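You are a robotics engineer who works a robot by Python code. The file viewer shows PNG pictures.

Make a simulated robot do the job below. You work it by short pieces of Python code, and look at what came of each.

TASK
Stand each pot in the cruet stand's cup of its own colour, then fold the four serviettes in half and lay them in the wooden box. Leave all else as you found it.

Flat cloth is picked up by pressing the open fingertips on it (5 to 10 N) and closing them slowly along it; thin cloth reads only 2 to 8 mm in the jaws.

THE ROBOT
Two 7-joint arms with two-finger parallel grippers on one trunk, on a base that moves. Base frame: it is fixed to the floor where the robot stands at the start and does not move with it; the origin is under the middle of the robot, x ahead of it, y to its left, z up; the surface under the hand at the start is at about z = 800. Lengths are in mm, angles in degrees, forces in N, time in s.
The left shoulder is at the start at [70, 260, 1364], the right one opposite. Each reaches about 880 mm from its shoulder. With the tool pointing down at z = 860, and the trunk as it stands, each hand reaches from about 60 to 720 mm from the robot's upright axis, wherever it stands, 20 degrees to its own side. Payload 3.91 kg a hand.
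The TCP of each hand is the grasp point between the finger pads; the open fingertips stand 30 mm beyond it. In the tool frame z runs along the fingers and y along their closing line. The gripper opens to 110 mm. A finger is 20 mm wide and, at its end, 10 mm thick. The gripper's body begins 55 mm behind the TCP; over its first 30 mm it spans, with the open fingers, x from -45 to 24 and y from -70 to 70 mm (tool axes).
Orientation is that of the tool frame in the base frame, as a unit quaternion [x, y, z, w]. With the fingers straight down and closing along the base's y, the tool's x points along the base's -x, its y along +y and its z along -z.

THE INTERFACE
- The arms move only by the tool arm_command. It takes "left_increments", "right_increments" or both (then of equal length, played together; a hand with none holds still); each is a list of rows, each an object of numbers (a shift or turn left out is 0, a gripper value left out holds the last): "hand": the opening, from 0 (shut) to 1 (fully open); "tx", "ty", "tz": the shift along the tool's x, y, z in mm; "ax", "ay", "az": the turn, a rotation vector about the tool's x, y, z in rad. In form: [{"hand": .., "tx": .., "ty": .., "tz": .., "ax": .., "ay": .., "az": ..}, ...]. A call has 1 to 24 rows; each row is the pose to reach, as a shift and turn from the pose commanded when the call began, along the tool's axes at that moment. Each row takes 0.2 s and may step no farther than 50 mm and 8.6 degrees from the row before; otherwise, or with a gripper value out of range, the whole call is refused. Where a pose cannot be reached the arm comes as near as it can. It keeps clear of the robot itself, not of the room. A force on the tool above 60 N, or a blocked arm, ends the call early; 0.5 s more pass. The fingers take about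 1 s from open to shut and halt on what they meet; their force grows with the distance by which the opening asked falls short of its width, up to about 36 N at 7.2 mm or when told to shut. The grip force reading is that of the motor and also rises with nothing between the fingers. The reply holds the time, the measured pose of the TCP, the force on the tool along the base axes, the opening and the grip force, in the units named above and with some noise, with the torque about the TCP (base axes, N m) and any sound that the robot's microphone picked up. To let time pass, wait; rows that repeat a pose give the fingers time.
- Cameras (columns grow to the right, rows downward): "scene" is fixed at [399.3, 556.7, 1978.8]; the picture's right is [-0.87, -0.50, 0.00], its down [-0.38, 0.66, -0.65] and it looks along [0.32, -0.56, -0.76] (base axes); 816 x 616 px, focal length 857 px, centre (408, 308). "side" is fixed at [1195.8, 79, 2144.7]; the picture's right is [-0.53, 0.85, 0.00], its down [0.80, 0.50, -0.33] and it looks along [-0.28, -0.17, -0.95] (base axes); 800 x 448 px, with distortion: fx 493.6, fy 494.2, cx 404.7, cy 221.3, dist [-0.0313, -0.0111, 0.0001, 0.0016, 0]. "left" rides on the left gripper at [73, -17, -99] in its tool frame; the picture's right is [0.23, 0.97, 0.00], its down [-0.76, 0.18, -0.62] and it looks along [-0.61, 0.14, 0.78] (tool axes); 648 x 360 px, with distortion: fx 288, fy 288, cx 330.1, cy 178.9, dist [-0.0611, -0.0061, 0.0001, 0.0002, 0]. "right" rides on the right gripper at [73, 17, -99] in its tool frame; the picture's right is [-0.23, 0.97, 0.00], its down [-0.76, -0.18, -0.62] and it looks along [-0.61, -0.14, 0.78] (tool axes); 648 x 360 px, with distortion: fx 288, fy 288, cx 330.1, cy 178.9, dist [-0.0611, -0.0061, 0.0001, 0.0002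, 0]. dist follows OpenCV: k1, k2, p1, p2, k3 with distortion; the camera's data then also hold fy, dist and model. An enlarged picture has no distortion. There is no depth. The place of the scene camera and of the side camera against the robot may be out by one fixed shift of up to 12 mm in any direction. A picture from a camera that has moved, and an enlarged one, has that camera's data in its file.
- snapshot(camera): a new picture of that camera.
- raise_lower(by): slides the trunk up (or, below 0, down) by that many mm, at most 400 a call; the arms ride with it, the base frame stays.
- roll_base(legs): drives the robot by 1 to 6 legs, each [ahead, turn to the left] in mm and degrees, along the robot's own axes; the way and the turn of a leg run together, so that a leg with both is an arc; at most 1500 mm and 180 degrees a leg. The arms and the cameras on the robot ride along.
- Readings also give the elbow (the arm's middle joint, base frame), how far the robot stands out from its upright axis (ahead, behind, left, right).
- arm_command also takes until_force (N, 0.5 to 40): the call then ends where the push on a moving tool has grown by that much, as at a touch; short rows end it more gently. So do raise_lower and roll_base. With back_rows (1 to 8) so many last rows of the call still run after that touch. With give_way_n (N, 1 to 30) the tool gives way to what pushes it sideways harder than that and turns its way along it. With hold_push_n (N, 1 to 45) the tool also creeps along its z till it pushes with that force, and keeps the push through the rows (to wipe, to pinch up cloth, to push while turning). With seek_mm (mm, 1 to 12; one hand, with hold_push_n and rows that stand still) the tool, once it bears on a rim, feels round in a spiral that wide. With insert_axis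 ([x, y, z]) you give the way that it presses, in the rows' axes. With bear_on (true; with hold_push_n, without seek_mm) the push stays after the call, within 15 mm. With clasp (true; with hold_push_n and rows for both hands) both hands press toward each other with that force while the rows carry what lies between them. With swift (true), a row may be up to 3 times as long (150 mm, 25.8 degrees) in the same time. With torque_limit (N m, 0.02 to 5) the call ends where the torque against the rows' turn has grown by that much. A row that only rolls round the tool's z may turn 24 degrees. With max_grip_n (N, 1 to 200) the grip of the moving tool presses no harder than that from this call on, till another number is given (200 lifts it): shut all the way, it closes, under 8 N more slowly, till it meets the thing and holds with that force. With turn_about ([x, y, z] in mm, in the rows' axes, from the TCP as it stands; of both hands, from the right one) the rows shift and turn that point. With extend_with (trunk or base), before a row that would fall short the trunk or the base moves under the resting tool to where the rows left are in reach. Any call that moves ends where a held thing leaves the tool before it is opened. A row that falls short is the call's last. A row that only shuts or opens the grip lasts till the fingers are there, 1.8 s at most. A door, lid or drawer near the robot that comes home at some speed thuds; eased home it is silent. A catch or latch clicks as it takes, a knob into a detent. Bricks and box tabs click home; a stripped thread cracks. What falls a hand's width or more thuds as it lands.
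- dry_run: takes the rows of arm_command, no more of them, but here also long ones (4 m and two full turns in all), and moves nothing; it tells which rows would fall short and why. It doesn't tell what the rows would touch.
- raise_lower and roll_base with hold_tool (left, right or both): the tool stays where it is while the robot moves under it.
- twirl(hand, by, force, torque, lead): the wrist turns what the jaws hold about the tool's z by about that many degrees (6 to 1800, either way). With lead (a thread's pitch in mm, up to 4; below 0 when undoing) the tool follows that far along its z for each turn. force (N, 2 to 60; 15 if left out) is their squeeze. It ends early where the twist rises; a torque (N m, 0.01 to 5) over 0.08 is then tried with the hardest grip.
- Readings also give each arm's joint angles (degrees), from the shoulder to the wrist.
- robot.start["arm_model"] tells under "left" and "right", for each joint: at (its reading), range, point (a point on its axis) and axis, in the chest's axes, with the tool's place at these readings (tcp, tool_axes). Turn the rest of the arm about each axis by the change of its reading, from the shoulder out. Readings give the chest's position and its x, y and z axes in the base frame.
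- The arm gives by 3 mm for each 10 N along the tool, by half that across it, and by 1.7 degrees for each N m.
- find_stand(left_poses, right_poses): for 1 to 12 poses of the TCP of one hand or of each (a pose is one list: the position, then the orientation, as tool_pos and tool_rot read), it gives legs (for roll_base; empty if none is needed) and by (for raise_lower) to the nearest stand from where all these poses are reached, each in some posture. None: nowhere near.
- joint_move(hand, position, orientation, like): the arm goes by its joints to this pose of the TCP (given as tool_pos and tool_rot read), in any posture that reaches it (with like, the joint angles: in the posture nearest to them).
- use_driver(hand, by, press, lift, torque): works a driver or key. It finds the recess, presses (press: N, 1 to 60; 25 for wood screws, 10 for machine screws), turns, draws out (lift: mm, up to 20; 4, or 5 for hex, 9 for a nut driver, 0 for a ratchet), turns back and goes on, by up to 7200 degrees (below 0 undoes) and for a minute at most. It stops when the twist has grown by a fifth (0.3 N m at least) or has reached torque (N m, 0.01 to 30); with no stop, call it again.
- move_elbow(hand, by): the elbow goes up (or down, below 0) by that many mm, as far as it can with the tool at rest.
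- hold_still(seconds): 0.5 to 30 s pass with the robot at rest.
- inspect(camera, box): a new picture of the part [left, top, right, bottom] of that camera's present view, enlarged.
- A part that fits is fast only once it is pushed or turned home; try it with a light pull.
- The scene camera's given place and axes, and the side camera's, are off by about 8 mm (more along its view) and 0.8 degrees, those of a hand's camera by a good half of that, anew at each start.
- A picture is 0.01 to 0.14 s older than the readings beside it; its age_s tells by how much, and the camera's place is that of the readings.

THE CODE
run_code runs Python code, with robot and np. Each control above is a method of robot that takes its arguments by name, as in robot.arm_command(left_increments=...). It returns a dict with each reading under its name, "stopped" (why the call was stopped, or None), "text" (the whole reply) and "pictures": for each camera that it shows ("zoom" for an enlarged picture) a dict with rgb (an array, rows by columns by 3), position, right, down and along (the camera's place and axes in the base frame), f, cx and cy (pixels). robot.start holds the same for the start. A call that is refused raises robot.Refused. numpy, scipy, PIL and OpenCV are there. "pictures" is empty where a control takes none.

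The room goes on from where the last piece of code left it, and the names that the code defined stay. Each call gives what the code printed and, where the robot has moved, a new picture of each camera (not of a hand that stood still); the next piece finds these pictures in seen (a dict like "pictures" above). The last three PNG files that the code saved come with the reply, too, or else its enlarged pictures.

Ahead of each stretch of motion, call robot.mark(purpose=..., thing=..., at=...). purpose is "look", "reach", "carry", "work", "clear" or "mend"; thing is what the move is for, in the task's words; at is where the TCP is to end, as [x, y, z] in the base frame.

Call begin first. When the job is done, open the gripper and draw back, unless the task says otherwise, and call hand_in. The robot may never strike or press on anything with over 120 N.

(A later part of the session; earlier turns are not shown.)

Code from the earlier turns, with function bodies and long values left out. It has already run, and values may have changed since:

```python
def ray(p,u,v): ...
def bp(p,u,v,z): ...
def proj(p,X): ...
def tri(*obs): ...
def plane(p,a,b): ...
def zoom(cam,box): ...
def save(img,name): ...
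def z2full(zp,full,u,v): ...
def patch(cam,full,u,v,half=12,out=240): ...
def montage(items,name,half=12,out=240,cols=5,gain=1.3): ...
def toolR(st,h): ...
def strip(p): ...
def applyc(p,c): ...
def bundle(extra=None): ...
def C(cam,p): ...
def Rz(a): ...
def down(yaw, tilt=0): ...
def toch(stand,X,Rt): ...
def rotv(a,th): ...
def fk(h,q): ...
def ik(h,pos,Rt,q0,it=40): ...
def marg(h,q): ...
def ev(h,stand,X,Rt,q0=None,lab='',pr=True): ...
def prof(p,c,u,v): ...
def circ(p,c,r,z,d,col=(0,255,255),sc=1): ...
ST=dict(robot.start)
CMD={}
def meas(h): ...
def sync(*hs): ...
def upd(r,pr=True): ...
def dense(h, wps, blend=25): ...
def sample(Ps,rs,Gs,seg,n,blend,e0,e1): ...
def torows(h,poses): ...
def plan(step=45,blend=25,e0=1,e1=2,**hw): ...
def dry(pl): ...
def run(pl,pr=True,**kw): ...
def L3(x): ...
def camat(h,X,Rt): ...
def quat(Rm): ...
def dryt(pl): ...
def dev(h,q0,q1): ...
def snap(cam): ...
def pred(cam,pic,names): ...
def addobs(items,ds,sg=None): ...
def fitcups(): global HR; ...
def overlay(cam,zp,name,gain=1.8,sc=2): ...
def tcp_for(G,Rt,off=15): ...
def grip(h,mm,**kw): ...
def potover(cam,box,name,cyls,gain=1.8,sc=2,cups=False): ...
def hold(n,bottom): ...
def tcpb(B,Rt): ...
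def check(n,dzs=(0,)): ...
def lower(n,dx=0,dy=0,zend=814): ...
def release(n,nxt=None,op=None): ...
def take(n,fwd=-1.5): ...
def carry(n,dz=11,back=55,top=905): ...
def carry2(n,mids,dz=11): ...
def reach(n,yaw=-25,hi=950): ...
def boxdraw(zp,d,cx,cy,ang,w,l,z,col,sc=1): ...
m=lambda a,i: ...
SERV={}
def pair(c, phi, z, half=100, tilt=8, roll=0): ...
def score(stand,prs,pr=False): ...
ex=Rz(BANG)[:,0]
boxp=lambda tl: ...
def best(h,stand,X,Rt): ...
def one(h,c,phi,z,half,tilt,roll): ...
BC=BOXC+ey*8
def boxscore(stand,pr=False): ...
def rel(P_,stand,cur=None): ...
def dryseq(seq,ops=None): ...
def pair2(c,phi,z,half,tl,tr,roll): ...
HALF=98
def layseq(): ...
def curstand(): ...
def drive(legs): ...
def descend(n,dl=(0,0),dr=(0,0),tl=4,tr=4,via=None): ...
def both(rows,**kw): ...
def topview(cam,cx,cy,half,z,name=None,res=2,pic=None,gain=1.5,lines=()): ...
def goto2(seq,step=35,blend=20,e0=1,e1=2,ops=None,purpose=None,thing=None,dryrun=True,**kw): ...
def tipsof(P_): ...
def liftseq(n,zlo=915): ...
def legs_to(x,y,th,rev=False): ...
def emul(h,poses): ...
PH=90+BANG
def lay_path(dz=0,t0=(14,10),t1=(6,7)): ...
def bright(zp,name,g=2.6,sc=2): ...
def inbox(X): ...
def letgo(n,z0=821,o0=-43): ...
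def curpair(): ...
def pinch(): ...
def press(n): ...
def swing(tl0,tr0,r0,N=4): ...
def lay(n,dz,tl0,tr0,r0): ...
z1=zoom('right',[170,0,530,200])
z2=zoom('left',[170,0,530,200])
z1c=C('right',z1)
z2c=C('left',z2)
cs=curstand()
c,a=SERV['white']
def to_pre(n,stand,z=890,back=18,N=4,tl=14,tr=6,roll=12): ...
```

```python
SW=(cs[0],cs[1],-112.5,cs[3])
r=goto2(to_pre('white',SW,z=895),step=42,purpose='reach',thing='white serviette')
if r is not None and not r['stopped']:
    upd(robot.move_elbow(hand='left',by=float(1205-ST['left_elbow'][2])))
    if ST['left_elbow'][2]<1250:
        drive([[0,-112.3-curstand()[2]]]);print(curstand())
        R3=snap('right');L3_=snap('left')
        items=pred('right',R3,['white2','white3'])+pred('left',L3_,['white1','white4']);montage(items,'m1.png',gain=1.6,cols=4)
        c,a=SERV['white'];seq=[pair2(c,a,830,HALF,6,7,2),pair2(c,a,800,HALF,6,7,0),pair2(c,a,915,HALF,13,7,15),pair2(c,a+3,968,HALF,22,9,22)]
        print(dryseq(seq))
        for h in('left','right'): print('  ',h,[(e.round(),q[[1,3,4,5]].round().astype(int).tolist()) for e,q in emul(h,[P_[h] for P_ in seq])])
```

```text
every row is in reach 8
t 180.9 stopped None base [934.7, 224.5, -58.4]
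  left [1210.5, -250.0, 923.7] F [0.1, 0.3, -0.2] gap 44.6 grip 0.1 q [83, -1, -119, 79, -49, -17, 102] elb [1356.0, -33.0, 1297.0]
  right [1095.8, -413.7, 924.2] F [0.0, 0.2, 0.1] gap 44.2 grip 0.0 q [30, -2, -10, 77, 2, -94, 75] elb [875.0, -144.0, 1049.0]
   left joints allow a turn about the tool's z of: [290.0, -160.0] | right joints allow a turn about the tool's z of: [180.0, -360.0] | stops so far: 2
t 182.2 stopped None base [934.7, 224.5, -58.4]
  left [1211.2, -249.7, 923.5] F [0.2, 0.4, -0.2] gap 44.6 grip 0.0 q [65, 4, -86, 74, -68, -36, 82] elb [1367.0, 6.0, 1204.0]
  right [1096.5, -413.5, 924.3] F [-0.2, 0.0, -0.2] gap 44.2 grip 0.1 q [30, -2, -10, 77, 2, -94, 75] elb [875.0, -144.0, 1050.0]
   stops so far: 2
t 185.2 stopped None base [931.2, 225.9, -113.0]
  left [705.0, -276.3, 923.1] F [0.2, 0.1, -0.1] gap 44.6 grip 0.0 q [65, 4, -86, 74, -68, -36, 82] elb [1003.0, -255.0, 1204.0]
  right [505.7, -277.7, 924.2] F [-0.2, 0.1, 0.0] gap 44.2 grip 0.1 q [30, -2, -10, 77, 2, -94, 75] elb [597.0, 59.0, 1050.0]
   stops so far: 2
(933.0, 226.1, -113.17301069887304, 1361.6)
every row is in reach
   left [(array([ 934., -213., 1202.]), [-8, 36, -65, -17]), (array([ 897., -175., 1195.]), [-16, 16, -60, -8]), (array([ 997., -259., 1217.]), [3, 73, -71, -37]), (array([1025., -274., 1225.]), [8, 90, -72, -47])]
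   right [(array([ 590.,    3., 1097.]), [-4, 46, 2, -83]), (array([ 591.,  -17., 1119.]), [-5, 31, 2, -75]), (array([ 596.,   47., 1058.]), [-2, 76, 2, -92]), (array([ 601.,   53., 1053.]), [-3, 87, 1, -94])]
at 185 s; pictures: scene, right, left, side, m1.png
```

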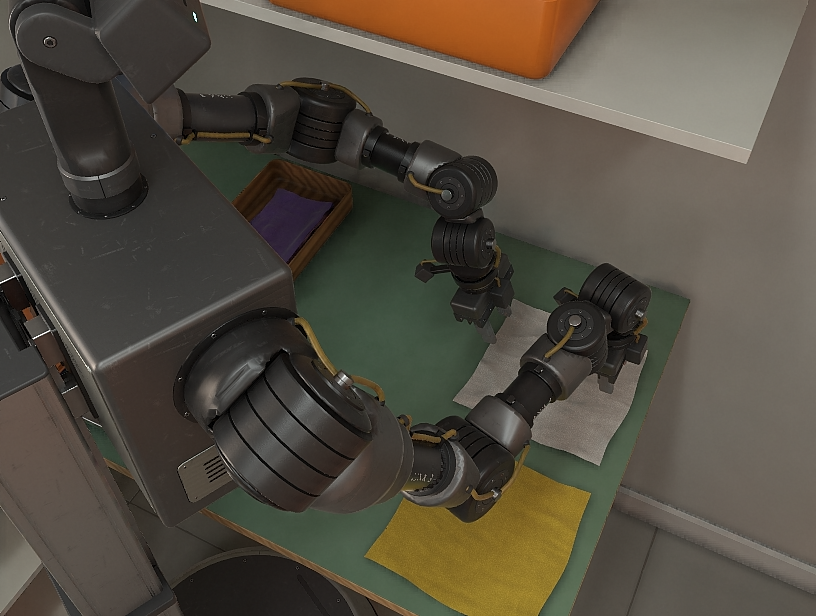

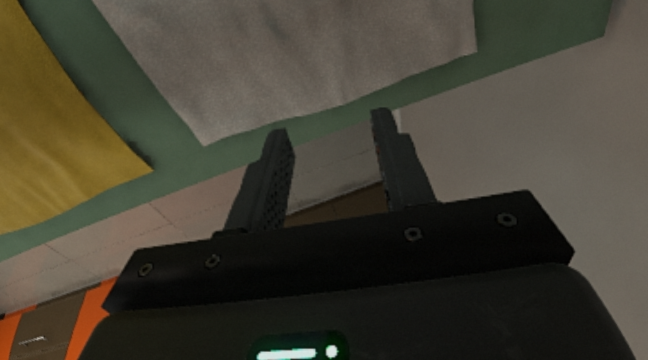

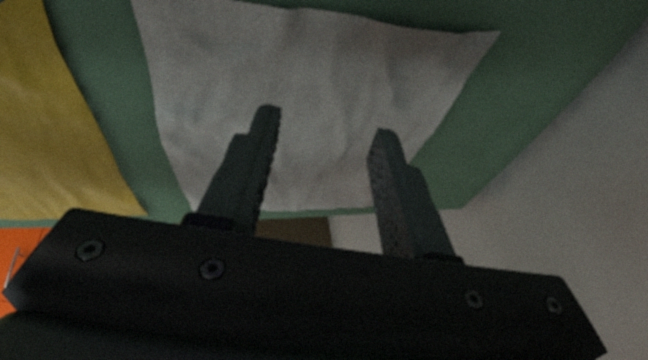

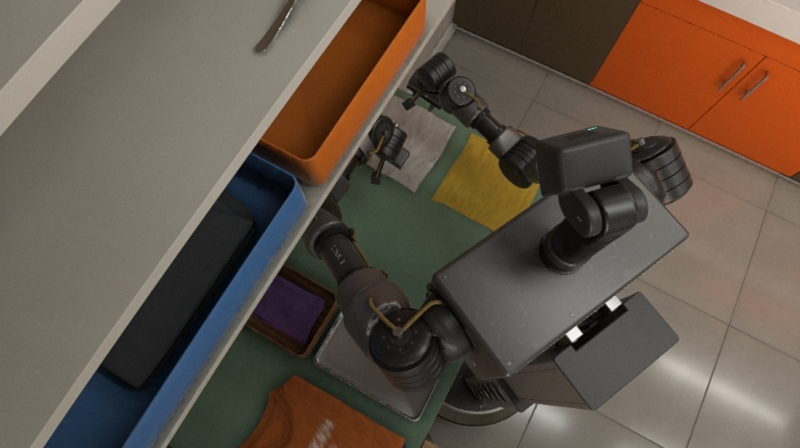

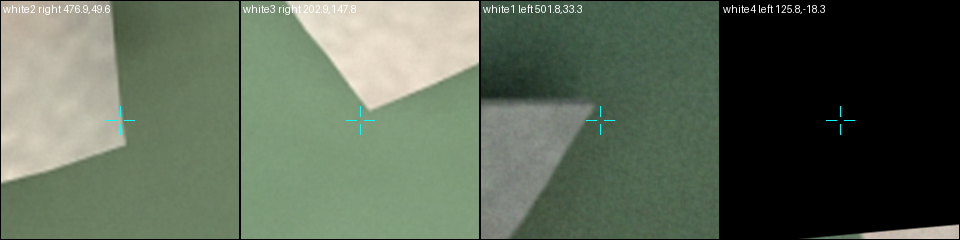

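```python
if descend('white',dl=(0,-1),dr=(0,-1),tl=9,tr=7) and press('white'): pinch()
```

```text
every row is in reach
t 186.7 stopped None base [931.2, 225.9, -112.9]
  left [700.7, -301.8, 838.0] F [0.3, 0.1, 0.1] gap 44.6 grip 0.0 q [62, -8, -89, 34, -60, -14, 59] elb [940.0, -209.0, 1188.0]
  right [503.9, -306.3, 837.9] F [-0.2, 0.2, 0.0] gap 44.2 grip 0.0 q [45, -5, -14, 34, 3, -78, 76] elb [591.0, -15.0, 1116.0]
   left joints allow a turn about the tool's z of: [280.0, -190.0] | right joints allow a turn about the tool's z of: [130.0, -290.0] | stops so far: 2
t 188.2 stopped None base [931.2, 225.9, -112.9]
  left [700.5, -302.2, 832.5] F [1.3, -0.4, 7.0] gap 43.4 grip 0.1 q [62, -9, -90, 30, -59, -13, 57] elb [932.0, -202.0, 1187.0]
  right [503.3, -306.0, 832.1] F [-0.5, 1.1, 7.7] gap 44.2 grip 0.1 q [46, -5, -14, 31, 3, -75, 76] elb [590.0, -20.0, 1122.0]
   left joints allow a turn about the tool's z of: [270.0, -190.0] | right joints allow a turn about the tool's z of: [120.0, -280.0] | stops so far: 2
t 195.8 stopped None base [931.2, 225.9, -112.9]
  left [699.7, -301.1, 832.5] F [1.5, 2.1, 6.6] gap 3.2 grip 5.2 q [62, -10, -90, 28, -60, -13, 57] elb [928.0, -199.0, 1188.0]
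  right [503.2, -306.5, 832.1] F [0.5, -0.2, 6.8] gap 2.9 grip 3.7 q [46, -5, -13, 30, 3, -75, 76] elb [590.0, -21.0, 1123.0]
   left joints allow a turn about the tool's z of: [270.0, -190.0] | right joints allow a turn about the tool's z of: [120.0, -280.0] | stops so far: 2
at 196 s; pictures: scene, right, left, side
```

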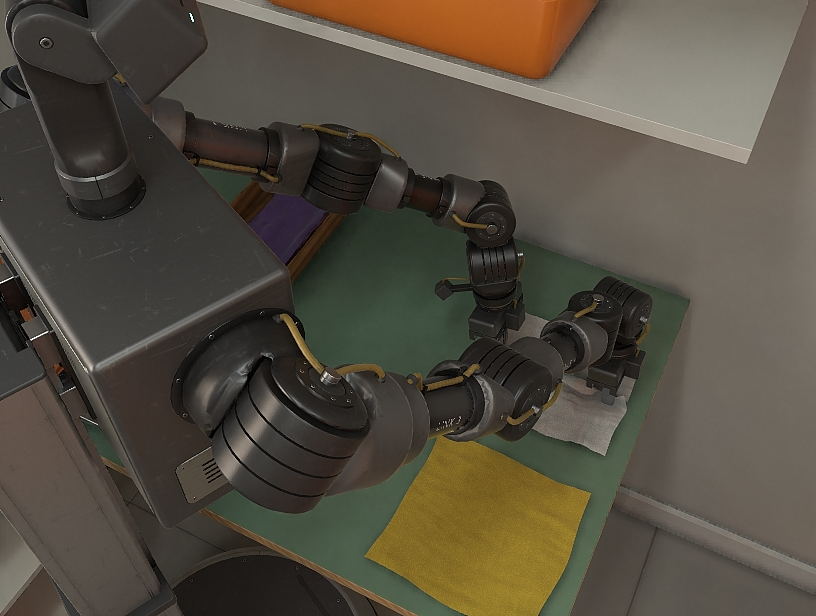

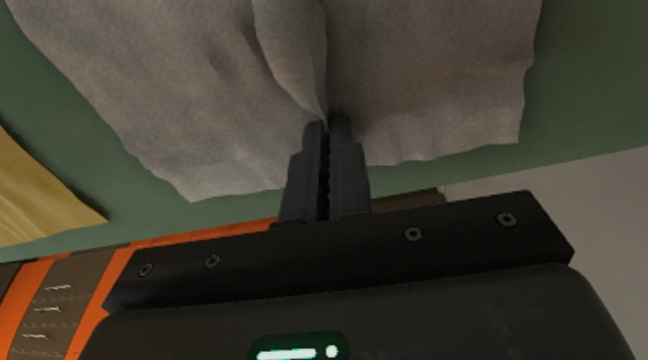

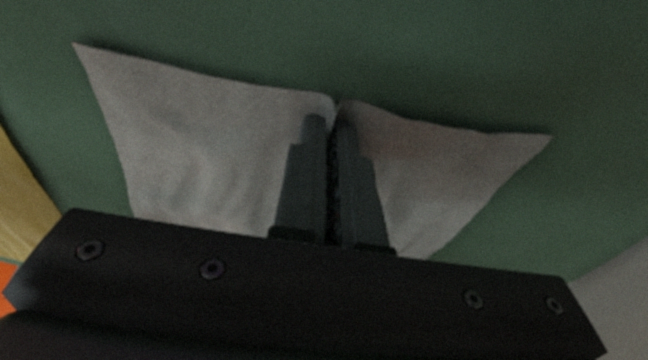

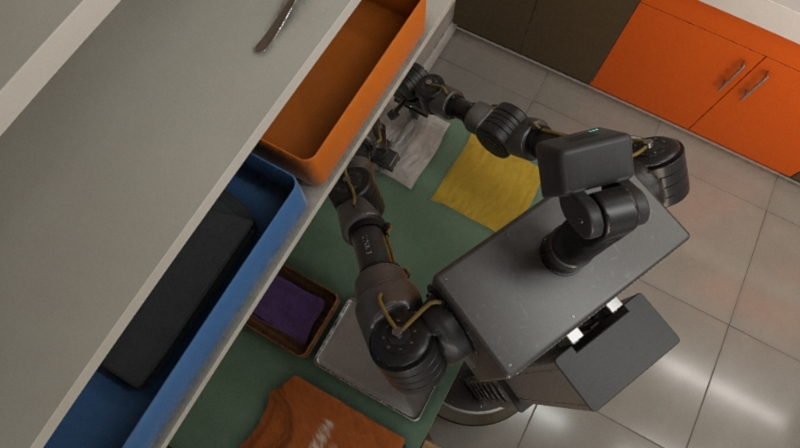

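```python
c,a=SERV['white'];c=c+[0,-1,0]
seq=[pair2(c,a,835,HALF,9,7,3),pair2(c,a,915,HALF,15,8,15),pair2(c,a+3,970,HALF,22,9,22)]
em=emul('left',[P_['left'] for P_ in seq]);print([(e.round(),q.round()) for e,q in em])
if em[-1][0][2]<1270 and em[-1][1][4]>-78:
    r=goto2(seq,step=26,e0=2,purpose='work',thing='white serviette')
```

```text
[(array([ 958., -224., 1196.]), array([ 63.,  -4., -87.,  44., -63., -21.,  65.])), (array([1008., -259., 1214.]), array([ 67.,   5., -85.,  75., -68., -37.,  81.])), (array([1026., -272., 1226.]), array([ 69.,   8., -84.,  90., -72., -47.,  92.]))]
every row is in reach 9
t 198.1 stopped None base [931.2, 225.9, -112.9]
  left [706.3, -287.8, 992.3] F [-0.3, -0.1, -0.1] gap 2.7 grip 3.7 q [68, 8, -84, 90, -71, -47, 92] elb [1027.0, -274.0, 1224.0]
  right [503.8, -299.9, 993.0] F [0.2, 0.0, 0.3] gap 2.2 grip 36.0 q [31, -3, -9, 86, 4, -94, 70] elb [599.0, 53.0, 1053.0]
   left joints allow a turn about the tool's z of: [300.0, -90.0] | right joints allow a turn about the tool's z of: [170.0, -310.0] | stops so far: 2
at 198 s; pictures: scene, right, left, side
```

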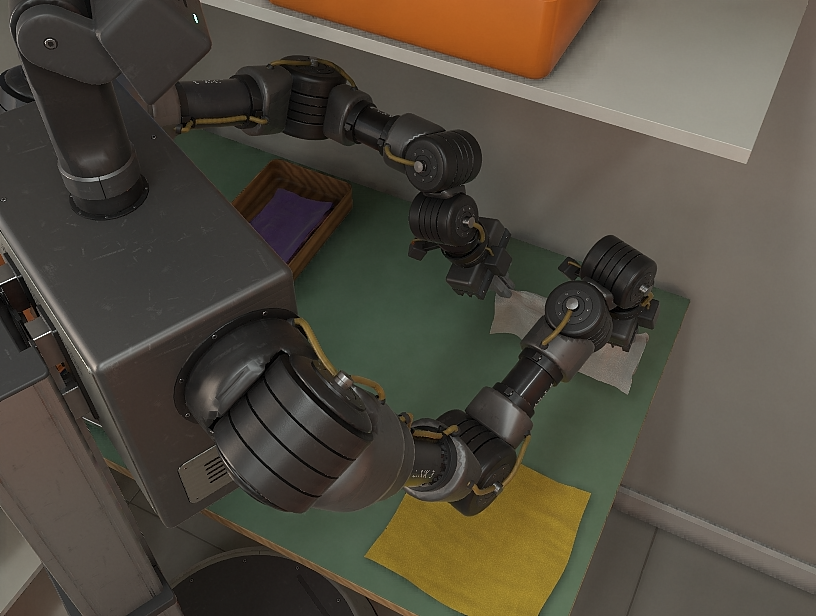

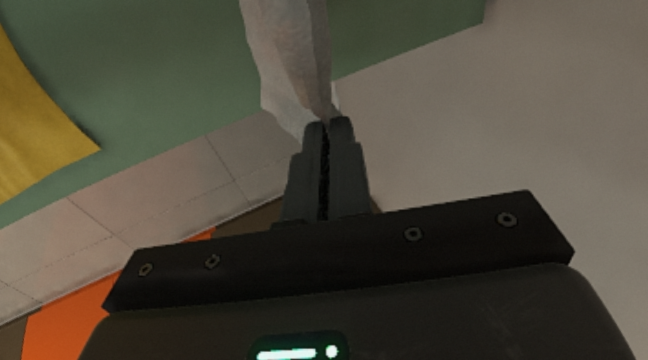

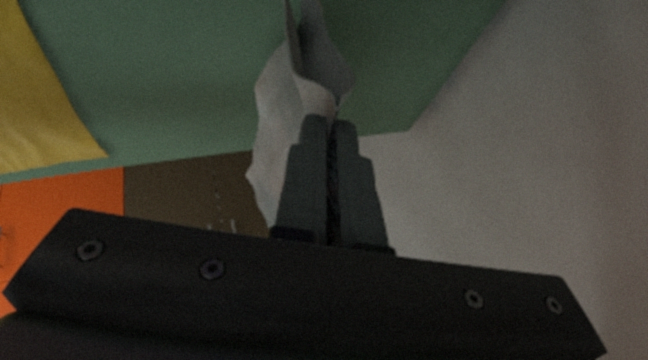

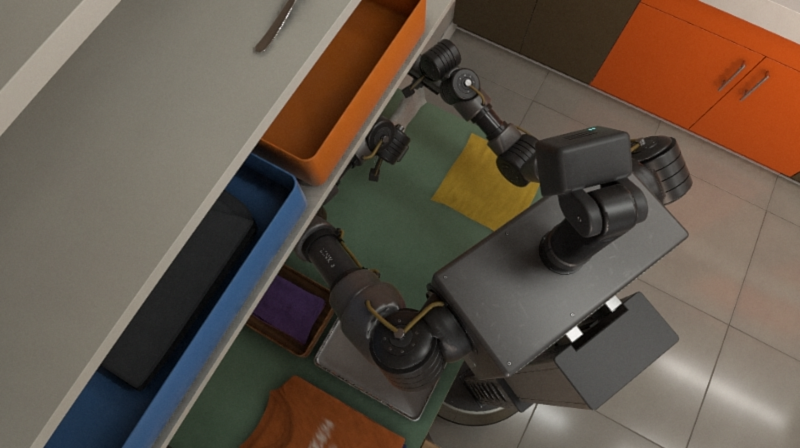

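```python
robot.mark(purpose='carry',thing='white serviette',at=L3(lay_path(8)[-1]['right'][0]))
drive([[0,-58.3-curstand()[2]]])
lay('white',8,22,9,22)
```

```text
t 201.3 stopped None base [933.3, 226.6, -58.6]
  left [1219.6, -255.3, 992.4] F [0.0, 0.0, 0.0] gap 2.6 grip 2.9 q [68, 8, -84, 90, -72, -47, 92] elb [1395.0, 13.0, 1224.0]
  right [1112.2, -427.6, 992.6] F [-0.3, 0.1, -0.1] gap 2.2 grip 35.9 q [31, -3, -9, 86, 4, -94, 70] elb [881.0, -144.0, 1052.1]
   stops so far: 2
[(array([1378.,    2., 1224.]), -82), (array([1365.,  -19., 1258.]), -84), (array([1348.,  -36., 1291.]), -84), (array([1332.,  -47., 1313.]), -84), (array([1334.,  -46., 1311.]), -84), (array([1324.,  -48., 1299.]), -82), (array([1314.,  -50., 1292.]), -80), (array([1288.,  -51., 1264.]), -75), (array([1265.,  -49., 1239.]), -70), (array([1249.,  -45., 1220.]), -66)]
every row is in reach 20
t 205.9 stopped None base [933.3, 226.6, -58.6]
  left [1135.4, -229.3, 858.5] F [0.2, -0.3, 0.2] gap 2.1 grip 36.0 q [70, -16, -114, 55, -65, -14, 135] elb [1247.0, -48.0, 1226.0]
  right [1145.8, -424.6, 858.9] F [0.2, 0.2, 0.1] gap 2.2 grip 36.0 q [40, -5, -8, 47, -9, -78, 48] elb [917.0, -177.0, 1092.0]
   left joints allow a turn about the tool's z of: [320.0, -90.0] | right joints allow a turn about the tool's z of: [90.0, -350.0] | stops so far: 2
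at 206 s; pictures: scene, right, left, side, a.png, b.png
```

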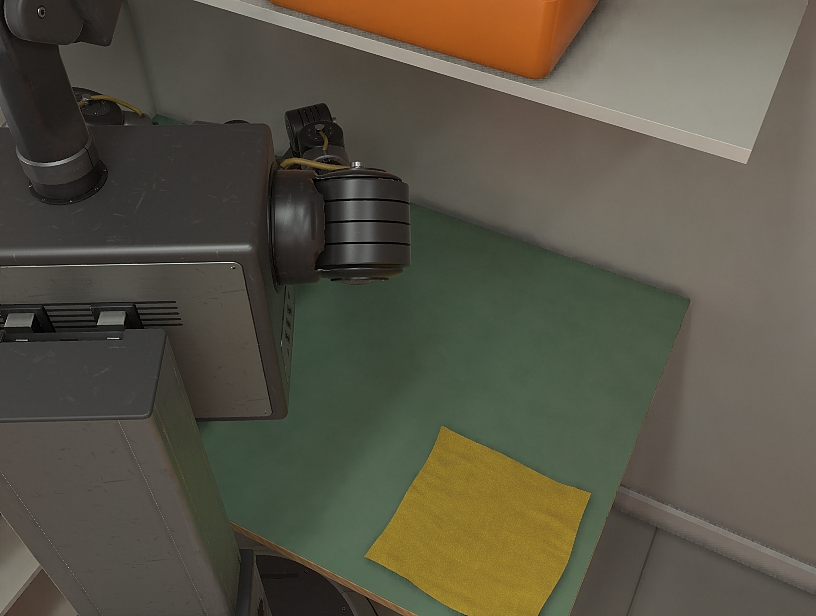

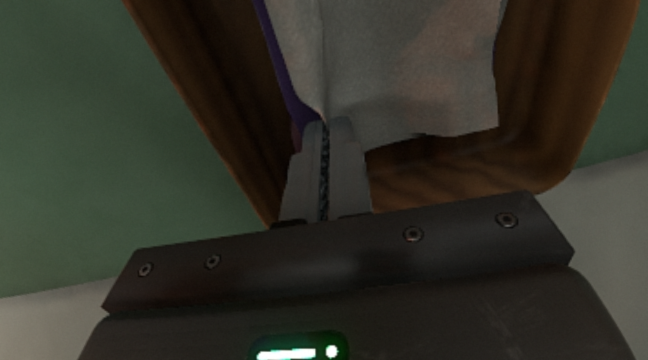

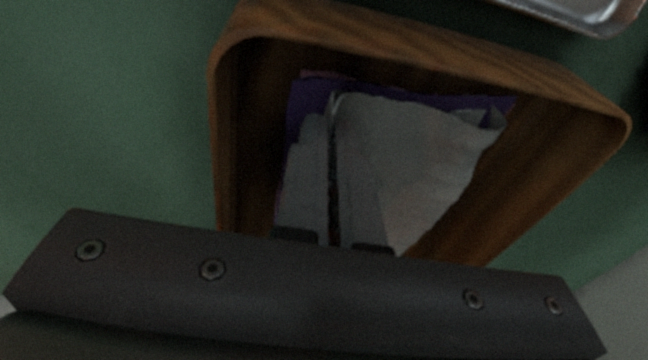

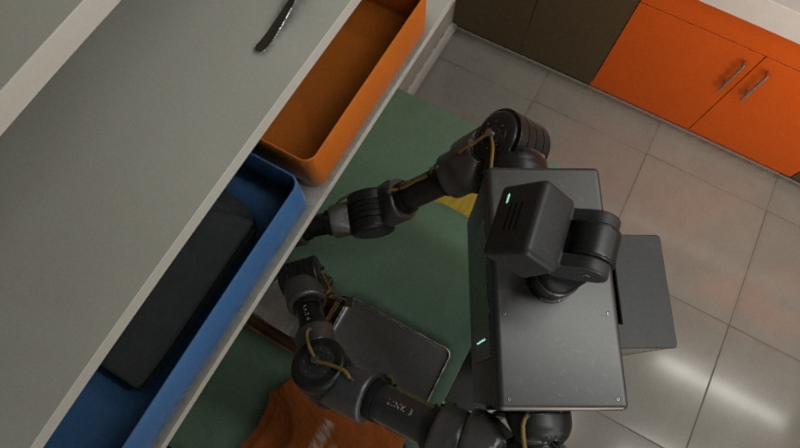

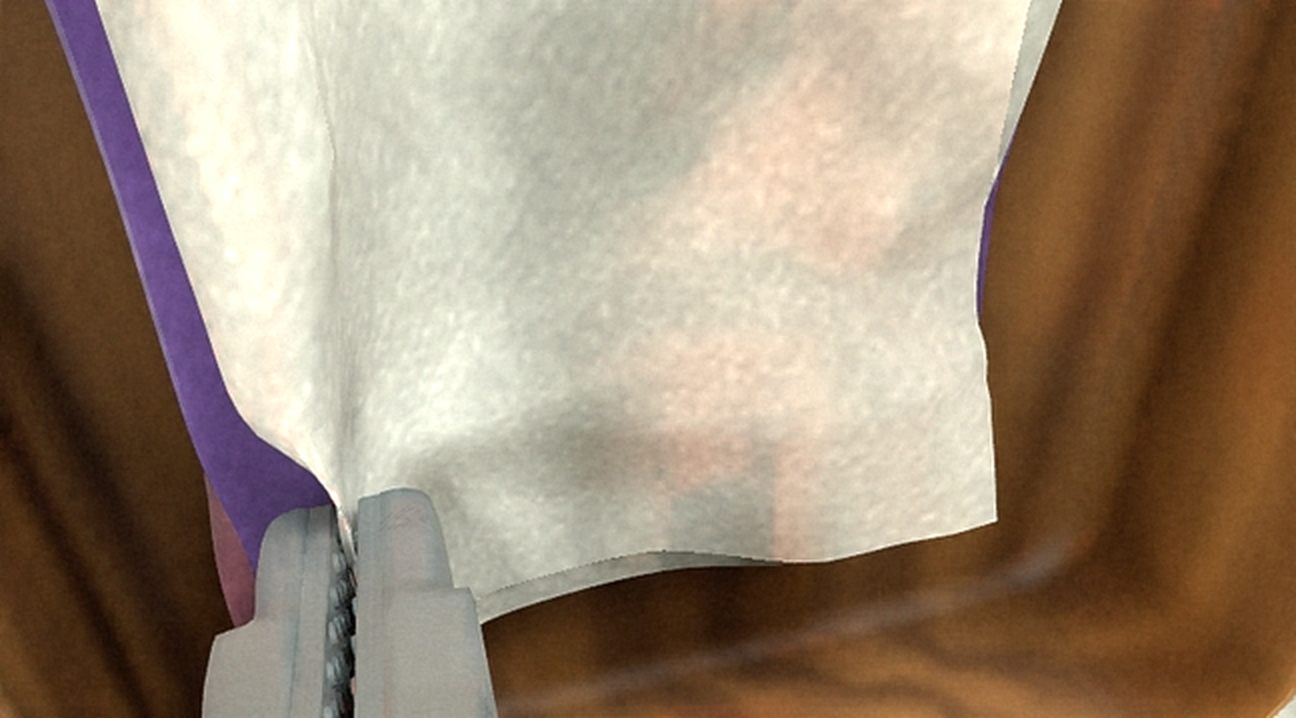

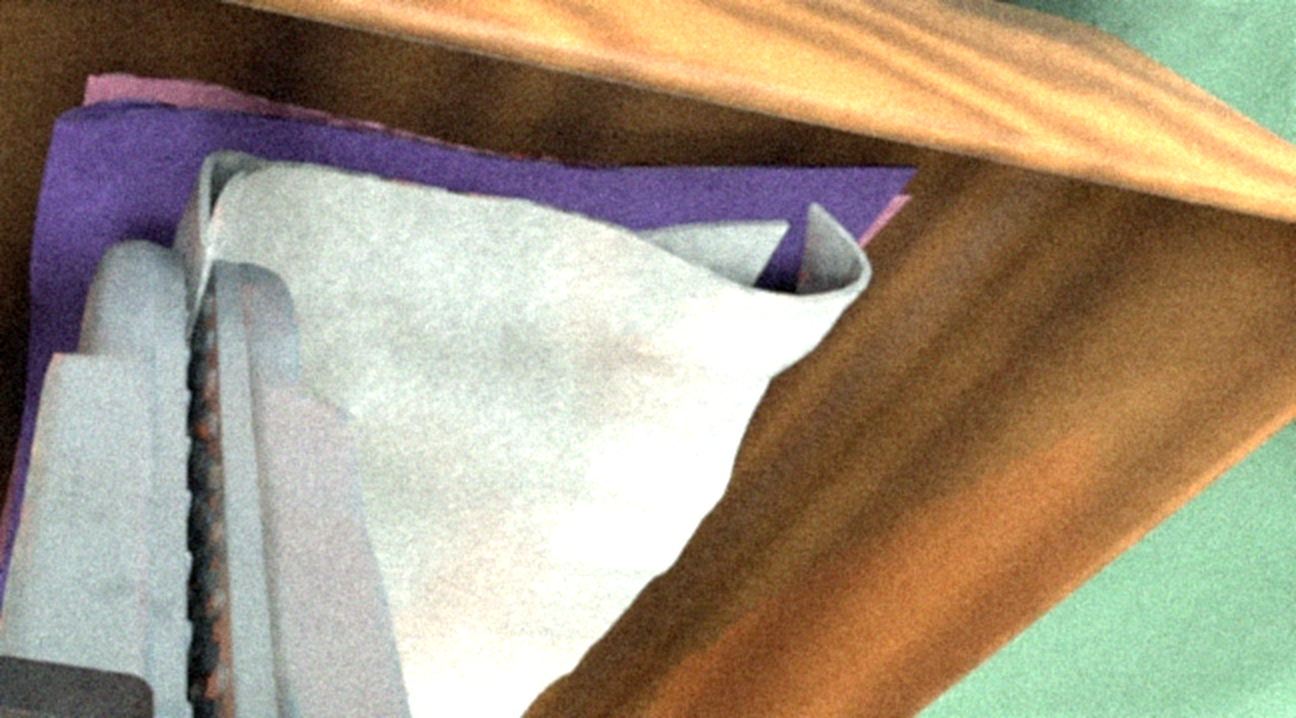

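```python
seq=[{'left':one('left',BC+ex*-58,PH,843,HALF,6,3),'right':one('right',BC+ex*-50,PH,835,HALF,7,4)}]
r=goto2(seq,step=7,e1=1,purpose='mend',thing='white serviette (curled corner)')
z2=zoom('left',[280,40,600,218]);bright(z2,'b.png',3)
```

```text
every row is in reach 4
t 207.3 stopped None base [933.3, 226.6, -58.6]
  left [1121.6, -230.4, 873.0] F [0.3, 0.1, -0.2] gap 2.1 grip 36.1 q [71, -16, -111, 58, -65, -14, 136] elb [1254.0, -50.0, 1233.0]
  right [1139.1, -425.0, 865.0] F [0.1, 0.4, 0.0] gap 2.2 grip 36.5 q [40, -4, -9, 49, -9, -81, 48] elb [913.0, -177.0, 1090.0]
   left joints allow a turn about the tool's z of: [330.0, -80.0] | right joints allow a turn about the tool's z of: [80.0, -350.0] | stops so far: 2
at 207 s; pictures: scene, right, left, side, b.png
```

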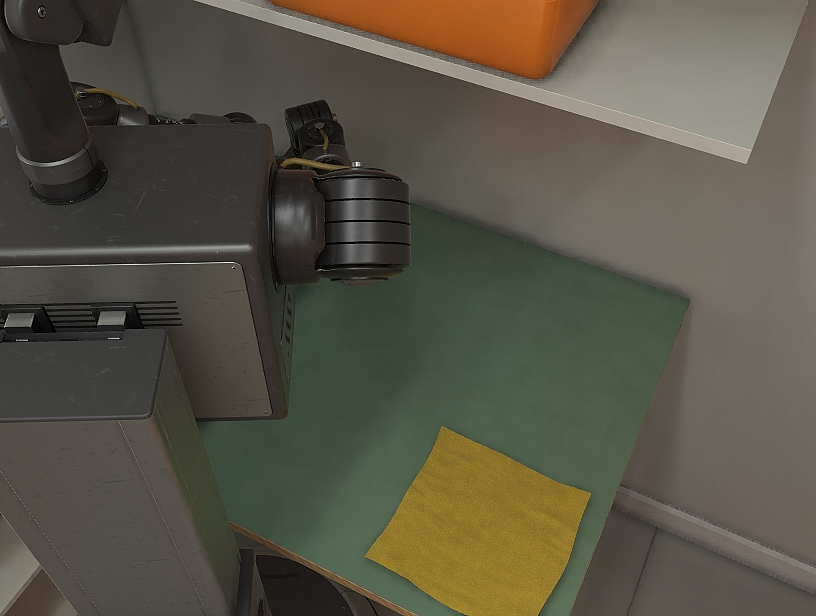

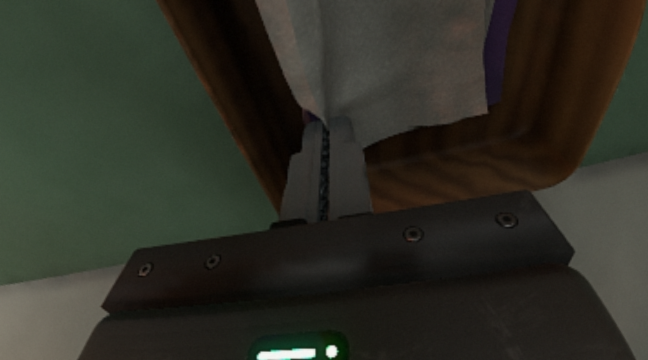

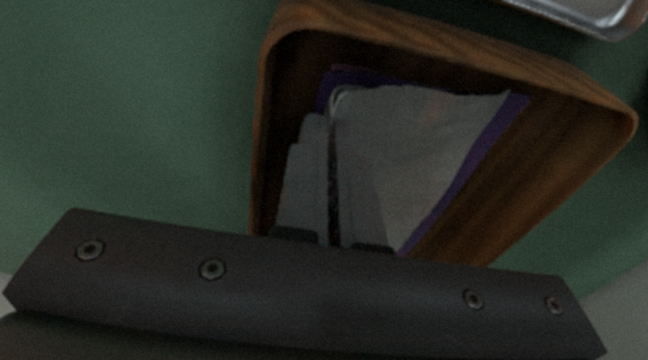

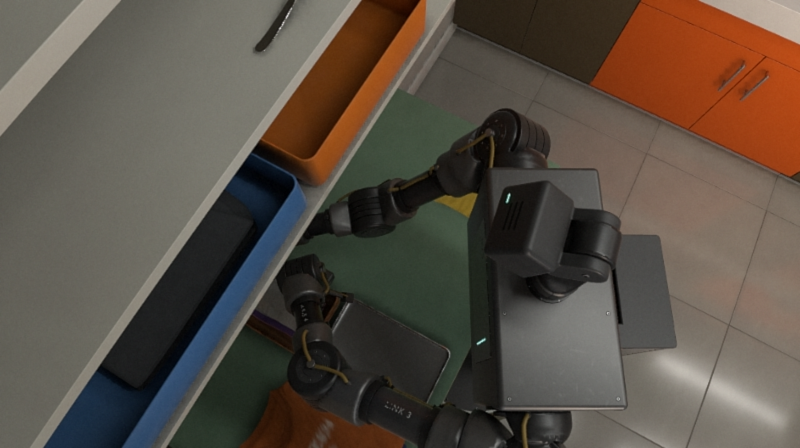

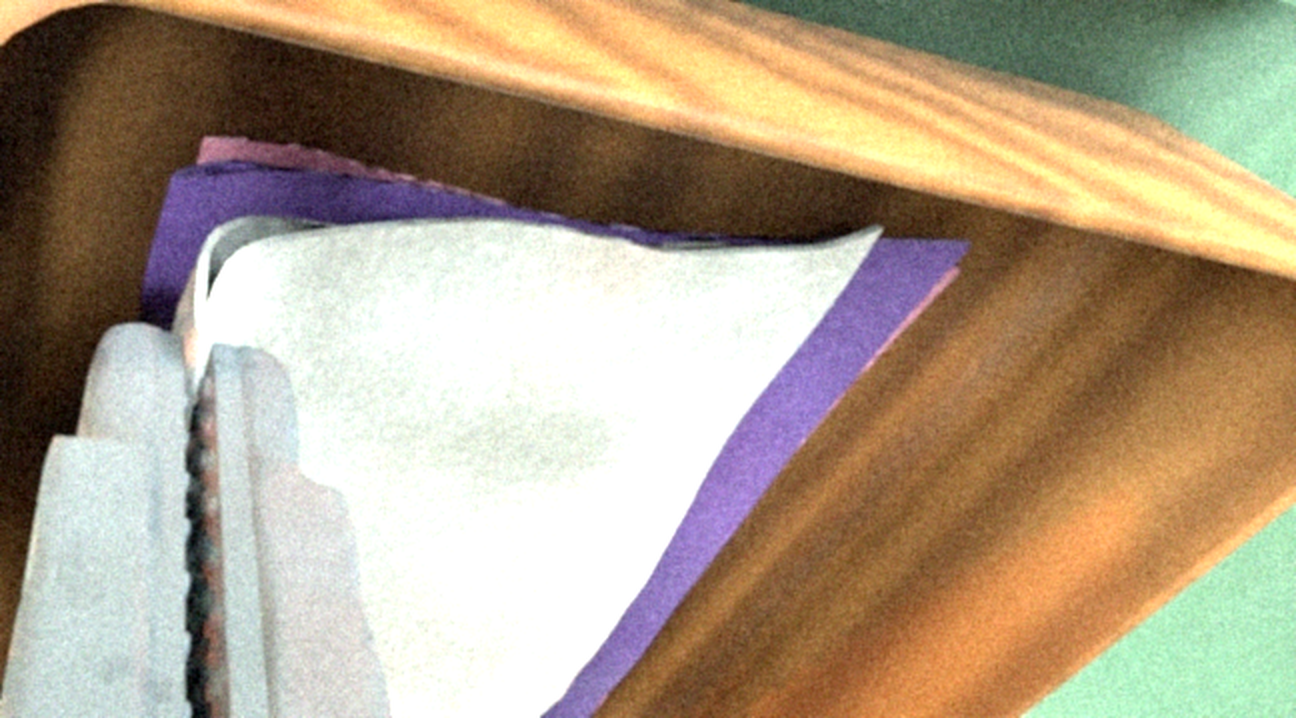

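```python
z3=zoom('left',[430,60,538,120]);bright(z3,'a.png',2.6)
z4=zoom('right',[400,0,560,140]);bright(z4,'b.png',2.2)
zc_=C('left',z2);print('top corner',inbox(bp(zc_,880/2,228/2,819)),'purple',inbox(bp(zc_,968/2,241/2,813)),'pink',inbox(bp(zc_,958/2,268/2,810)),'edge end',inbox(bp(zc_,790/2,240/2,816)))
camp=camat('left',[1135.4,-229.3,858.5],lay_path(8)[-1]['left'][1]);print('bottom corner before',inbox(bp(camp,478,112,816)),'top tip before',inbox(bp(camp,485,107,816)))
```

```text
top corner [ 37.6 138.7 819. ] purple [ 57.4 137.4 813. ] pink [ 62.1 132.  810. ] edge end [ 28.2 133.2 816. ]
bottom corner before [ 37.3 125.7 816. ] top tip before [ 39.4 129.3 816. ]
at 207 s; pictures: a.png, b.png
```

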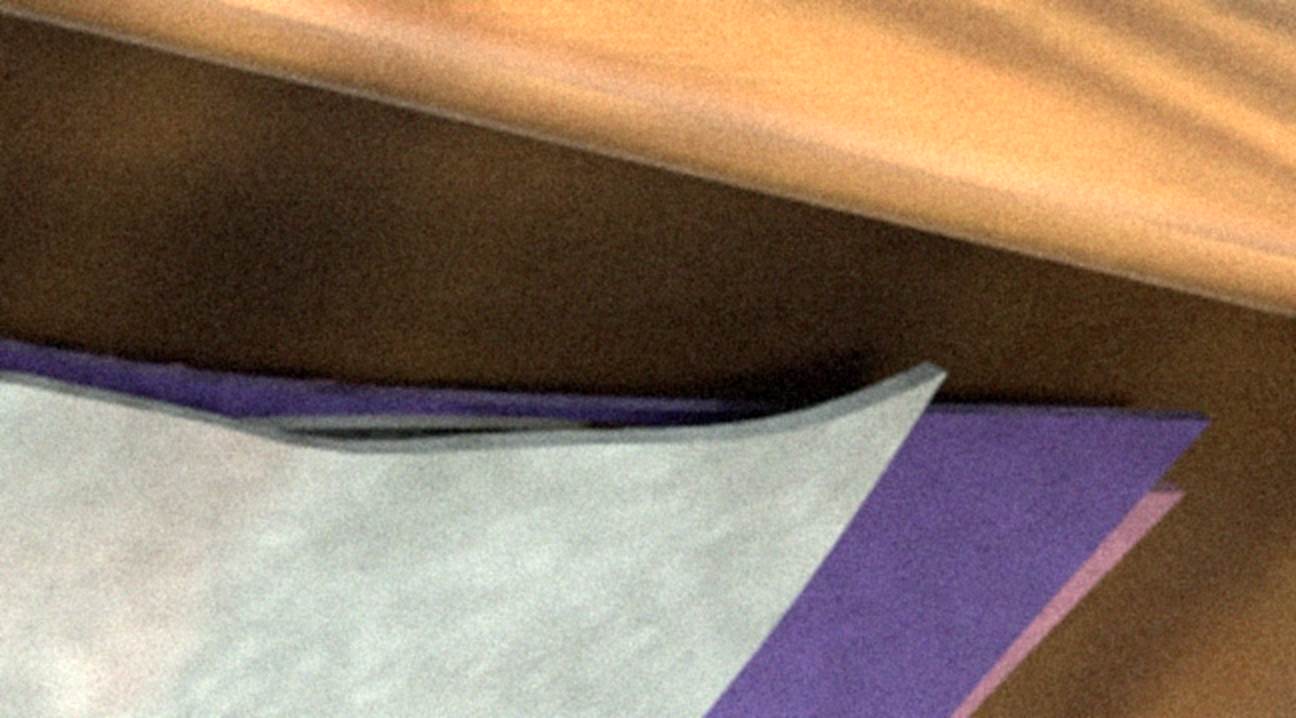

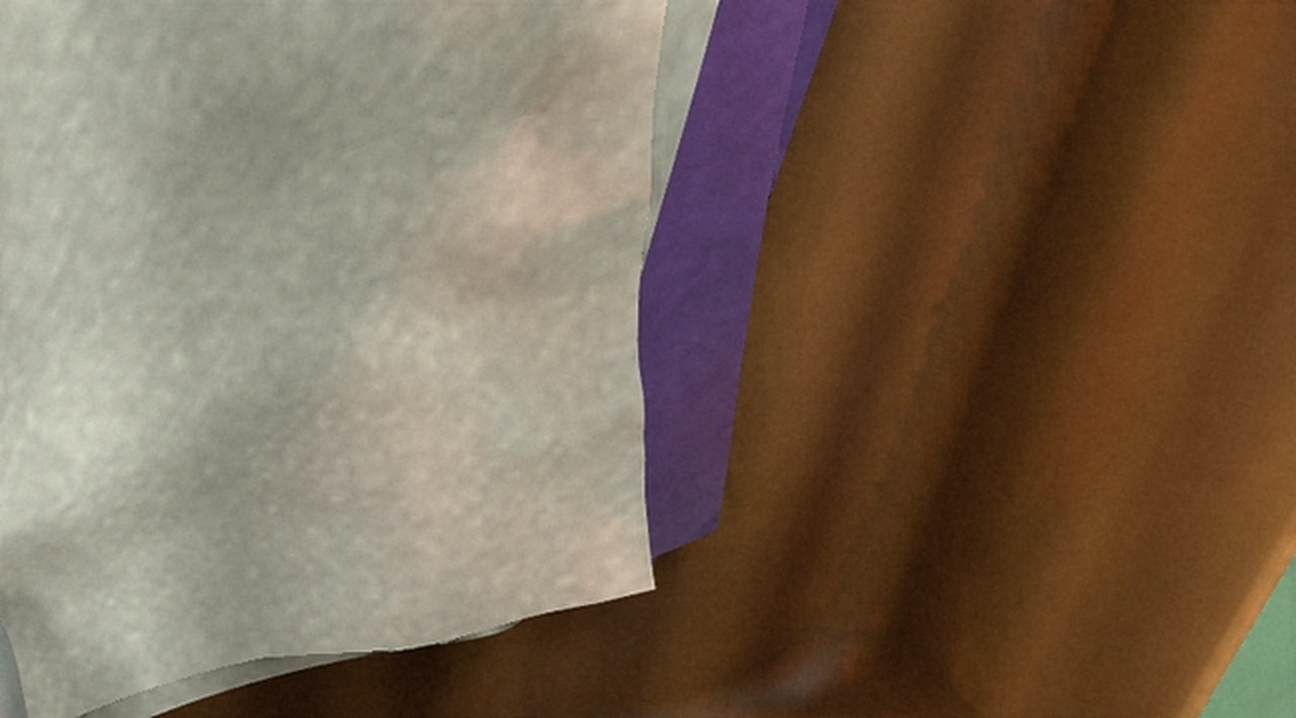

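```python
def lay_path(dz=0,t0=(14,10),t1=(7,7)):
    sp=((62,972,0.0,20),(102,964,0.5,23),(104,940,1,22),(88,914,1,19),(55,884,1,15),(10,850+dz*.6,1,11),(-22,828+dz,1,8),(-43,821+dz,1,6))
    return [pair2(BC+ex*o,PH,z,HALF,t0[0]+(t1[0]-t0[0])*s_,t0[1]+(t1[1]-t0[1])*s_,rl) for i,(o,z,s_,rl) in enumerate(sp)]
lp=lay_path(8,t0=(12,9))
up=[pair2(BC+ex*-25,PH,885,HALF,8,8,9),pair2(BC+ex*20,PH,945,HALF,10,9,15),lp[0]]
print([(e.round(),int(q[4])) for e,q in emul('left',[P_['left'] for P_ in up+lp[1:]])])
w=lambda s_:{h:[P_[h] for P_ in s_] for h in('left','right')}
p1=plan(step=28,blend=15,e1=1,**w(up));keep=dict(CMD)
for h in CMD: CMD[h]=lp[0][h]
p2=plan(step=19,blend=10,e0=0,**w(lp[1:]));CMD.update(keep)
pl={h:p1[h]+p2[h] for h in p1};t_=dryt(pl);print(t_,len(p1['left']),len(p2['left']))
if 'every' in t_:
    robot.mark(purpose='mend',thing='white serviette (laid short)',at=L3(lp[-1]['right'][0]))
    if len(pl['left'])>24: run(p1);run(p2)
    else: run(pl)
    z1=zoom('right',[240,0,560,178]);bright(z1,'a.png',2.2);z2=zoom('left',[280,50,600,228]);bright(z2,'b.png',2.6)
```

```text
[(array([1276.,  -54., 1262.]), -71), (array([1304.,  -56., 1304.]), -79), (array([1324.,  -51., 1324.]), -83), (array([1335.,  -47., 1322.]), -82), (array([1328.,  -47., 1306.]), -80), (array([1324.,  -46., 1288.]), -77), (array([1309.,  -46., 1266.]), -73), (array([1283.,  -47., 1244.]), -69), (array([1264.,  -46., 1229.]), -66), (array([1253.,  -46., 1222.]), -64)]
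every row is in reach 8 14
t 212.3 stopped None base [933.3, 226.6, -58.6]
  left [1135.6, -228.8, 858.9] F [0.2, 0.0, 0.2] gap 2.1 grip 36.4 q [70, -16, -115, 57, -63, -15, 137] elb [1250.0, -48.0, 1229.0]
  right [1145.1, -424.5, 858.5] F [0.2, 0.7, 0.1] gap 2.2 grip 35.8 q [40, -5, -8, 47, -6, -78, 44] elb [918.0, -174.0, 1092.0]
   left joints allow a turn about the tool's z of: [330.0, -90.0] | right joints allow a turn about the tool's z of: [100.0, -350.0] | stops so far: 2
at 212 s; pictures: scene, right, left, side, a.png, b.png
```

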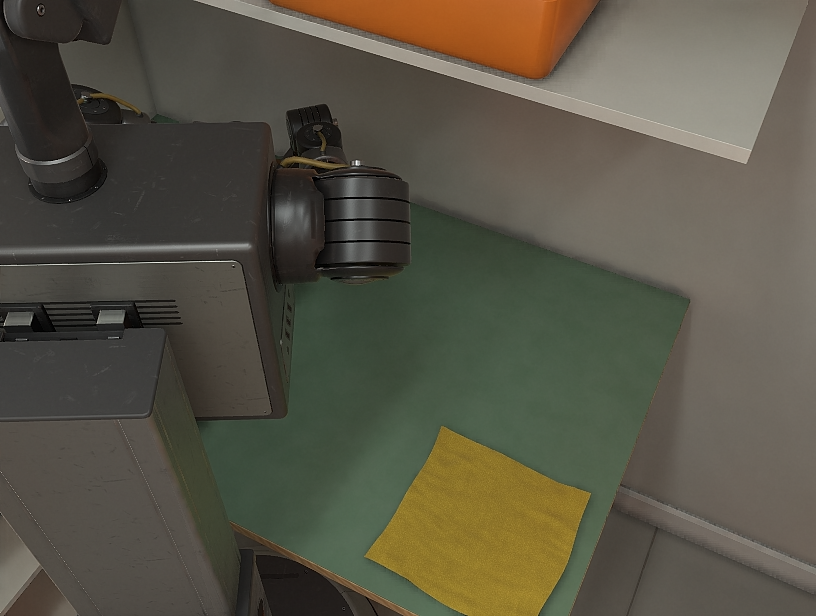

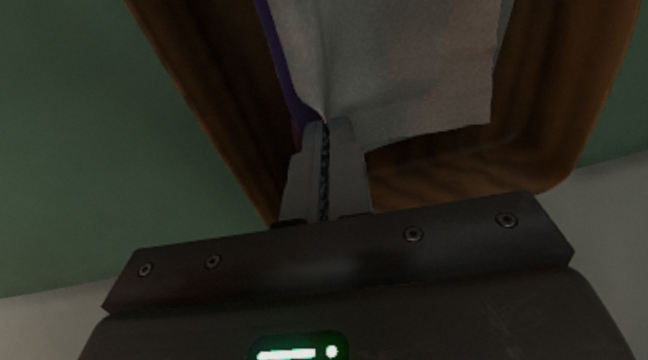

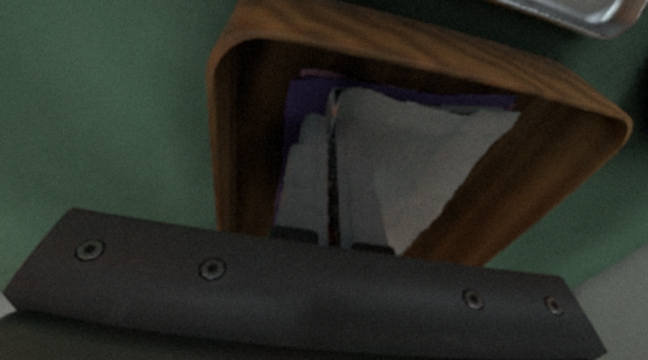

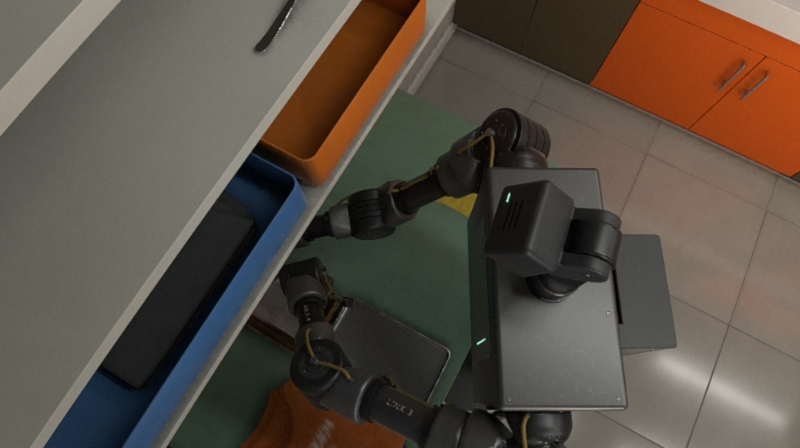

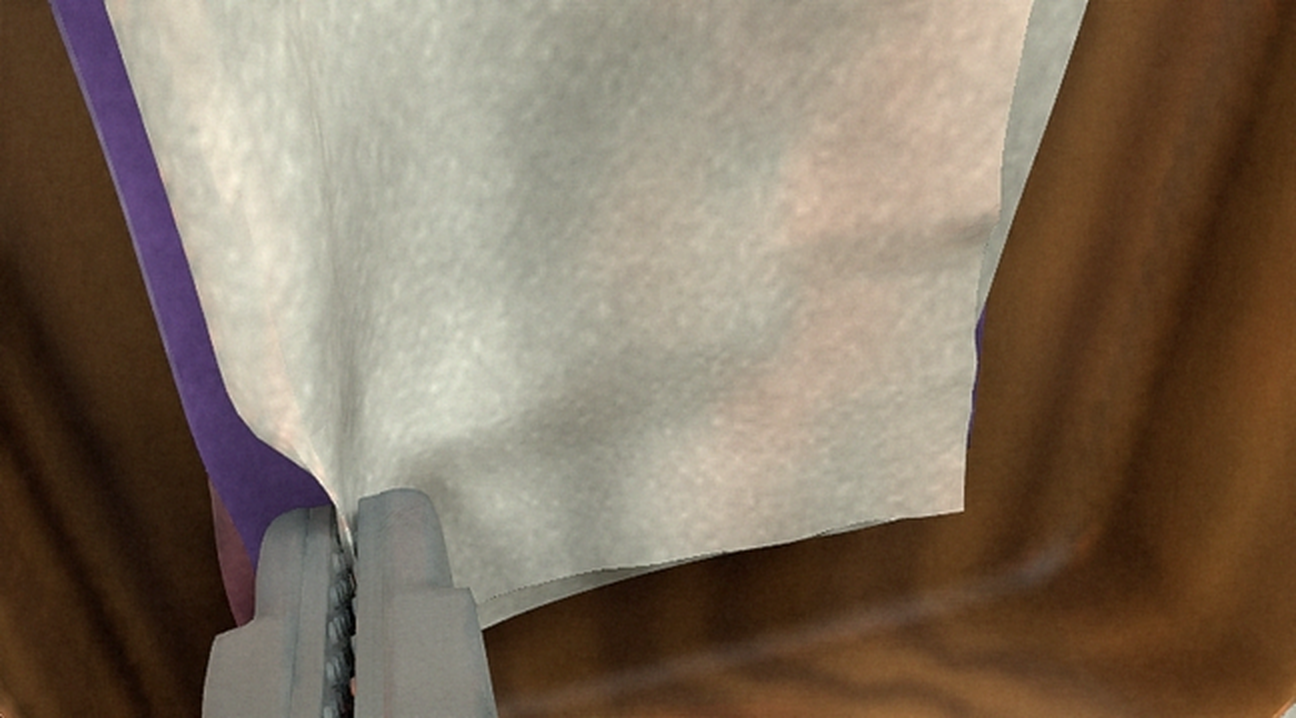

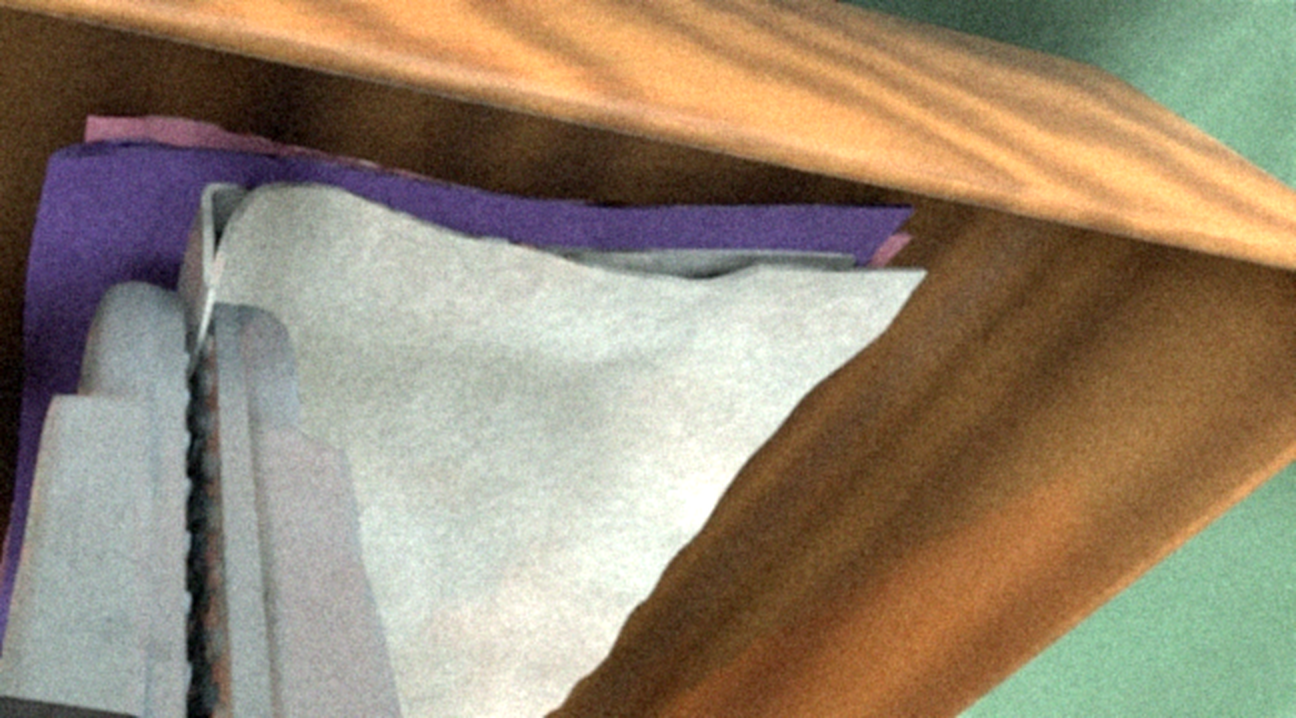

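```python
r=letgo('white',z0=829)
z1=zoom('right',[170,0,530,200]);bright(z1,'a.png',1.9);z2=zoom('left',[170,0,530,200]);bright(z2,'b.png',2.4)
```

```text
t 213.0 stopped None base [933.3, 226.6, -58.6]
  left [1135.3, -228.8, 858.7] F [0.3, 0.3, -0.1] gap 24.2 grip 0.0 q [70, -16, -115, 56, -63, -15, 137] elb [1250.0, -48.0, 1229.0]
  right [1145.1, -424.7, 858.3] F [0.0, 0.0, 0.2] gap 24.2 grip 0.0 q [40, -5, -8, 47, -6, -78, 44] elb [918.0, -174.0, 1093.0]
   left joints allow a turn about the tool's z of: [330.0, -90.0] | right joints allow a turn about the tool's z of: [100.0, -350.0] | stops so far: 2
every row is in reach 6
t 214.9 stopped None base [933.3, 226.6, -58.6]
  left [1125.5, -229.1, 945.1] F [0.0, 0.4, -0.4] gap 43.8 grip 0.1 q [79, -14, -108, 71, -72, -14, 147] elb [1272.0, -60.0, 1284.0]
  right [1135.5, -424.1, 944.8] F [-0.3, 0.0, 0.1] gap 44.2 grip 0.0 q [38, -5, -7, 67, -6, -95, 44] elb [911.0, -167.0, 1082.0]
   left joints allow a turn about the tool's z of: [330.0, -30.0] | right joints allow a turn about the tool's z of: [110.0, -360.0] | stops so far: 2
at 215 s; pictures: scene, right, left, side, a.png, b.png
```

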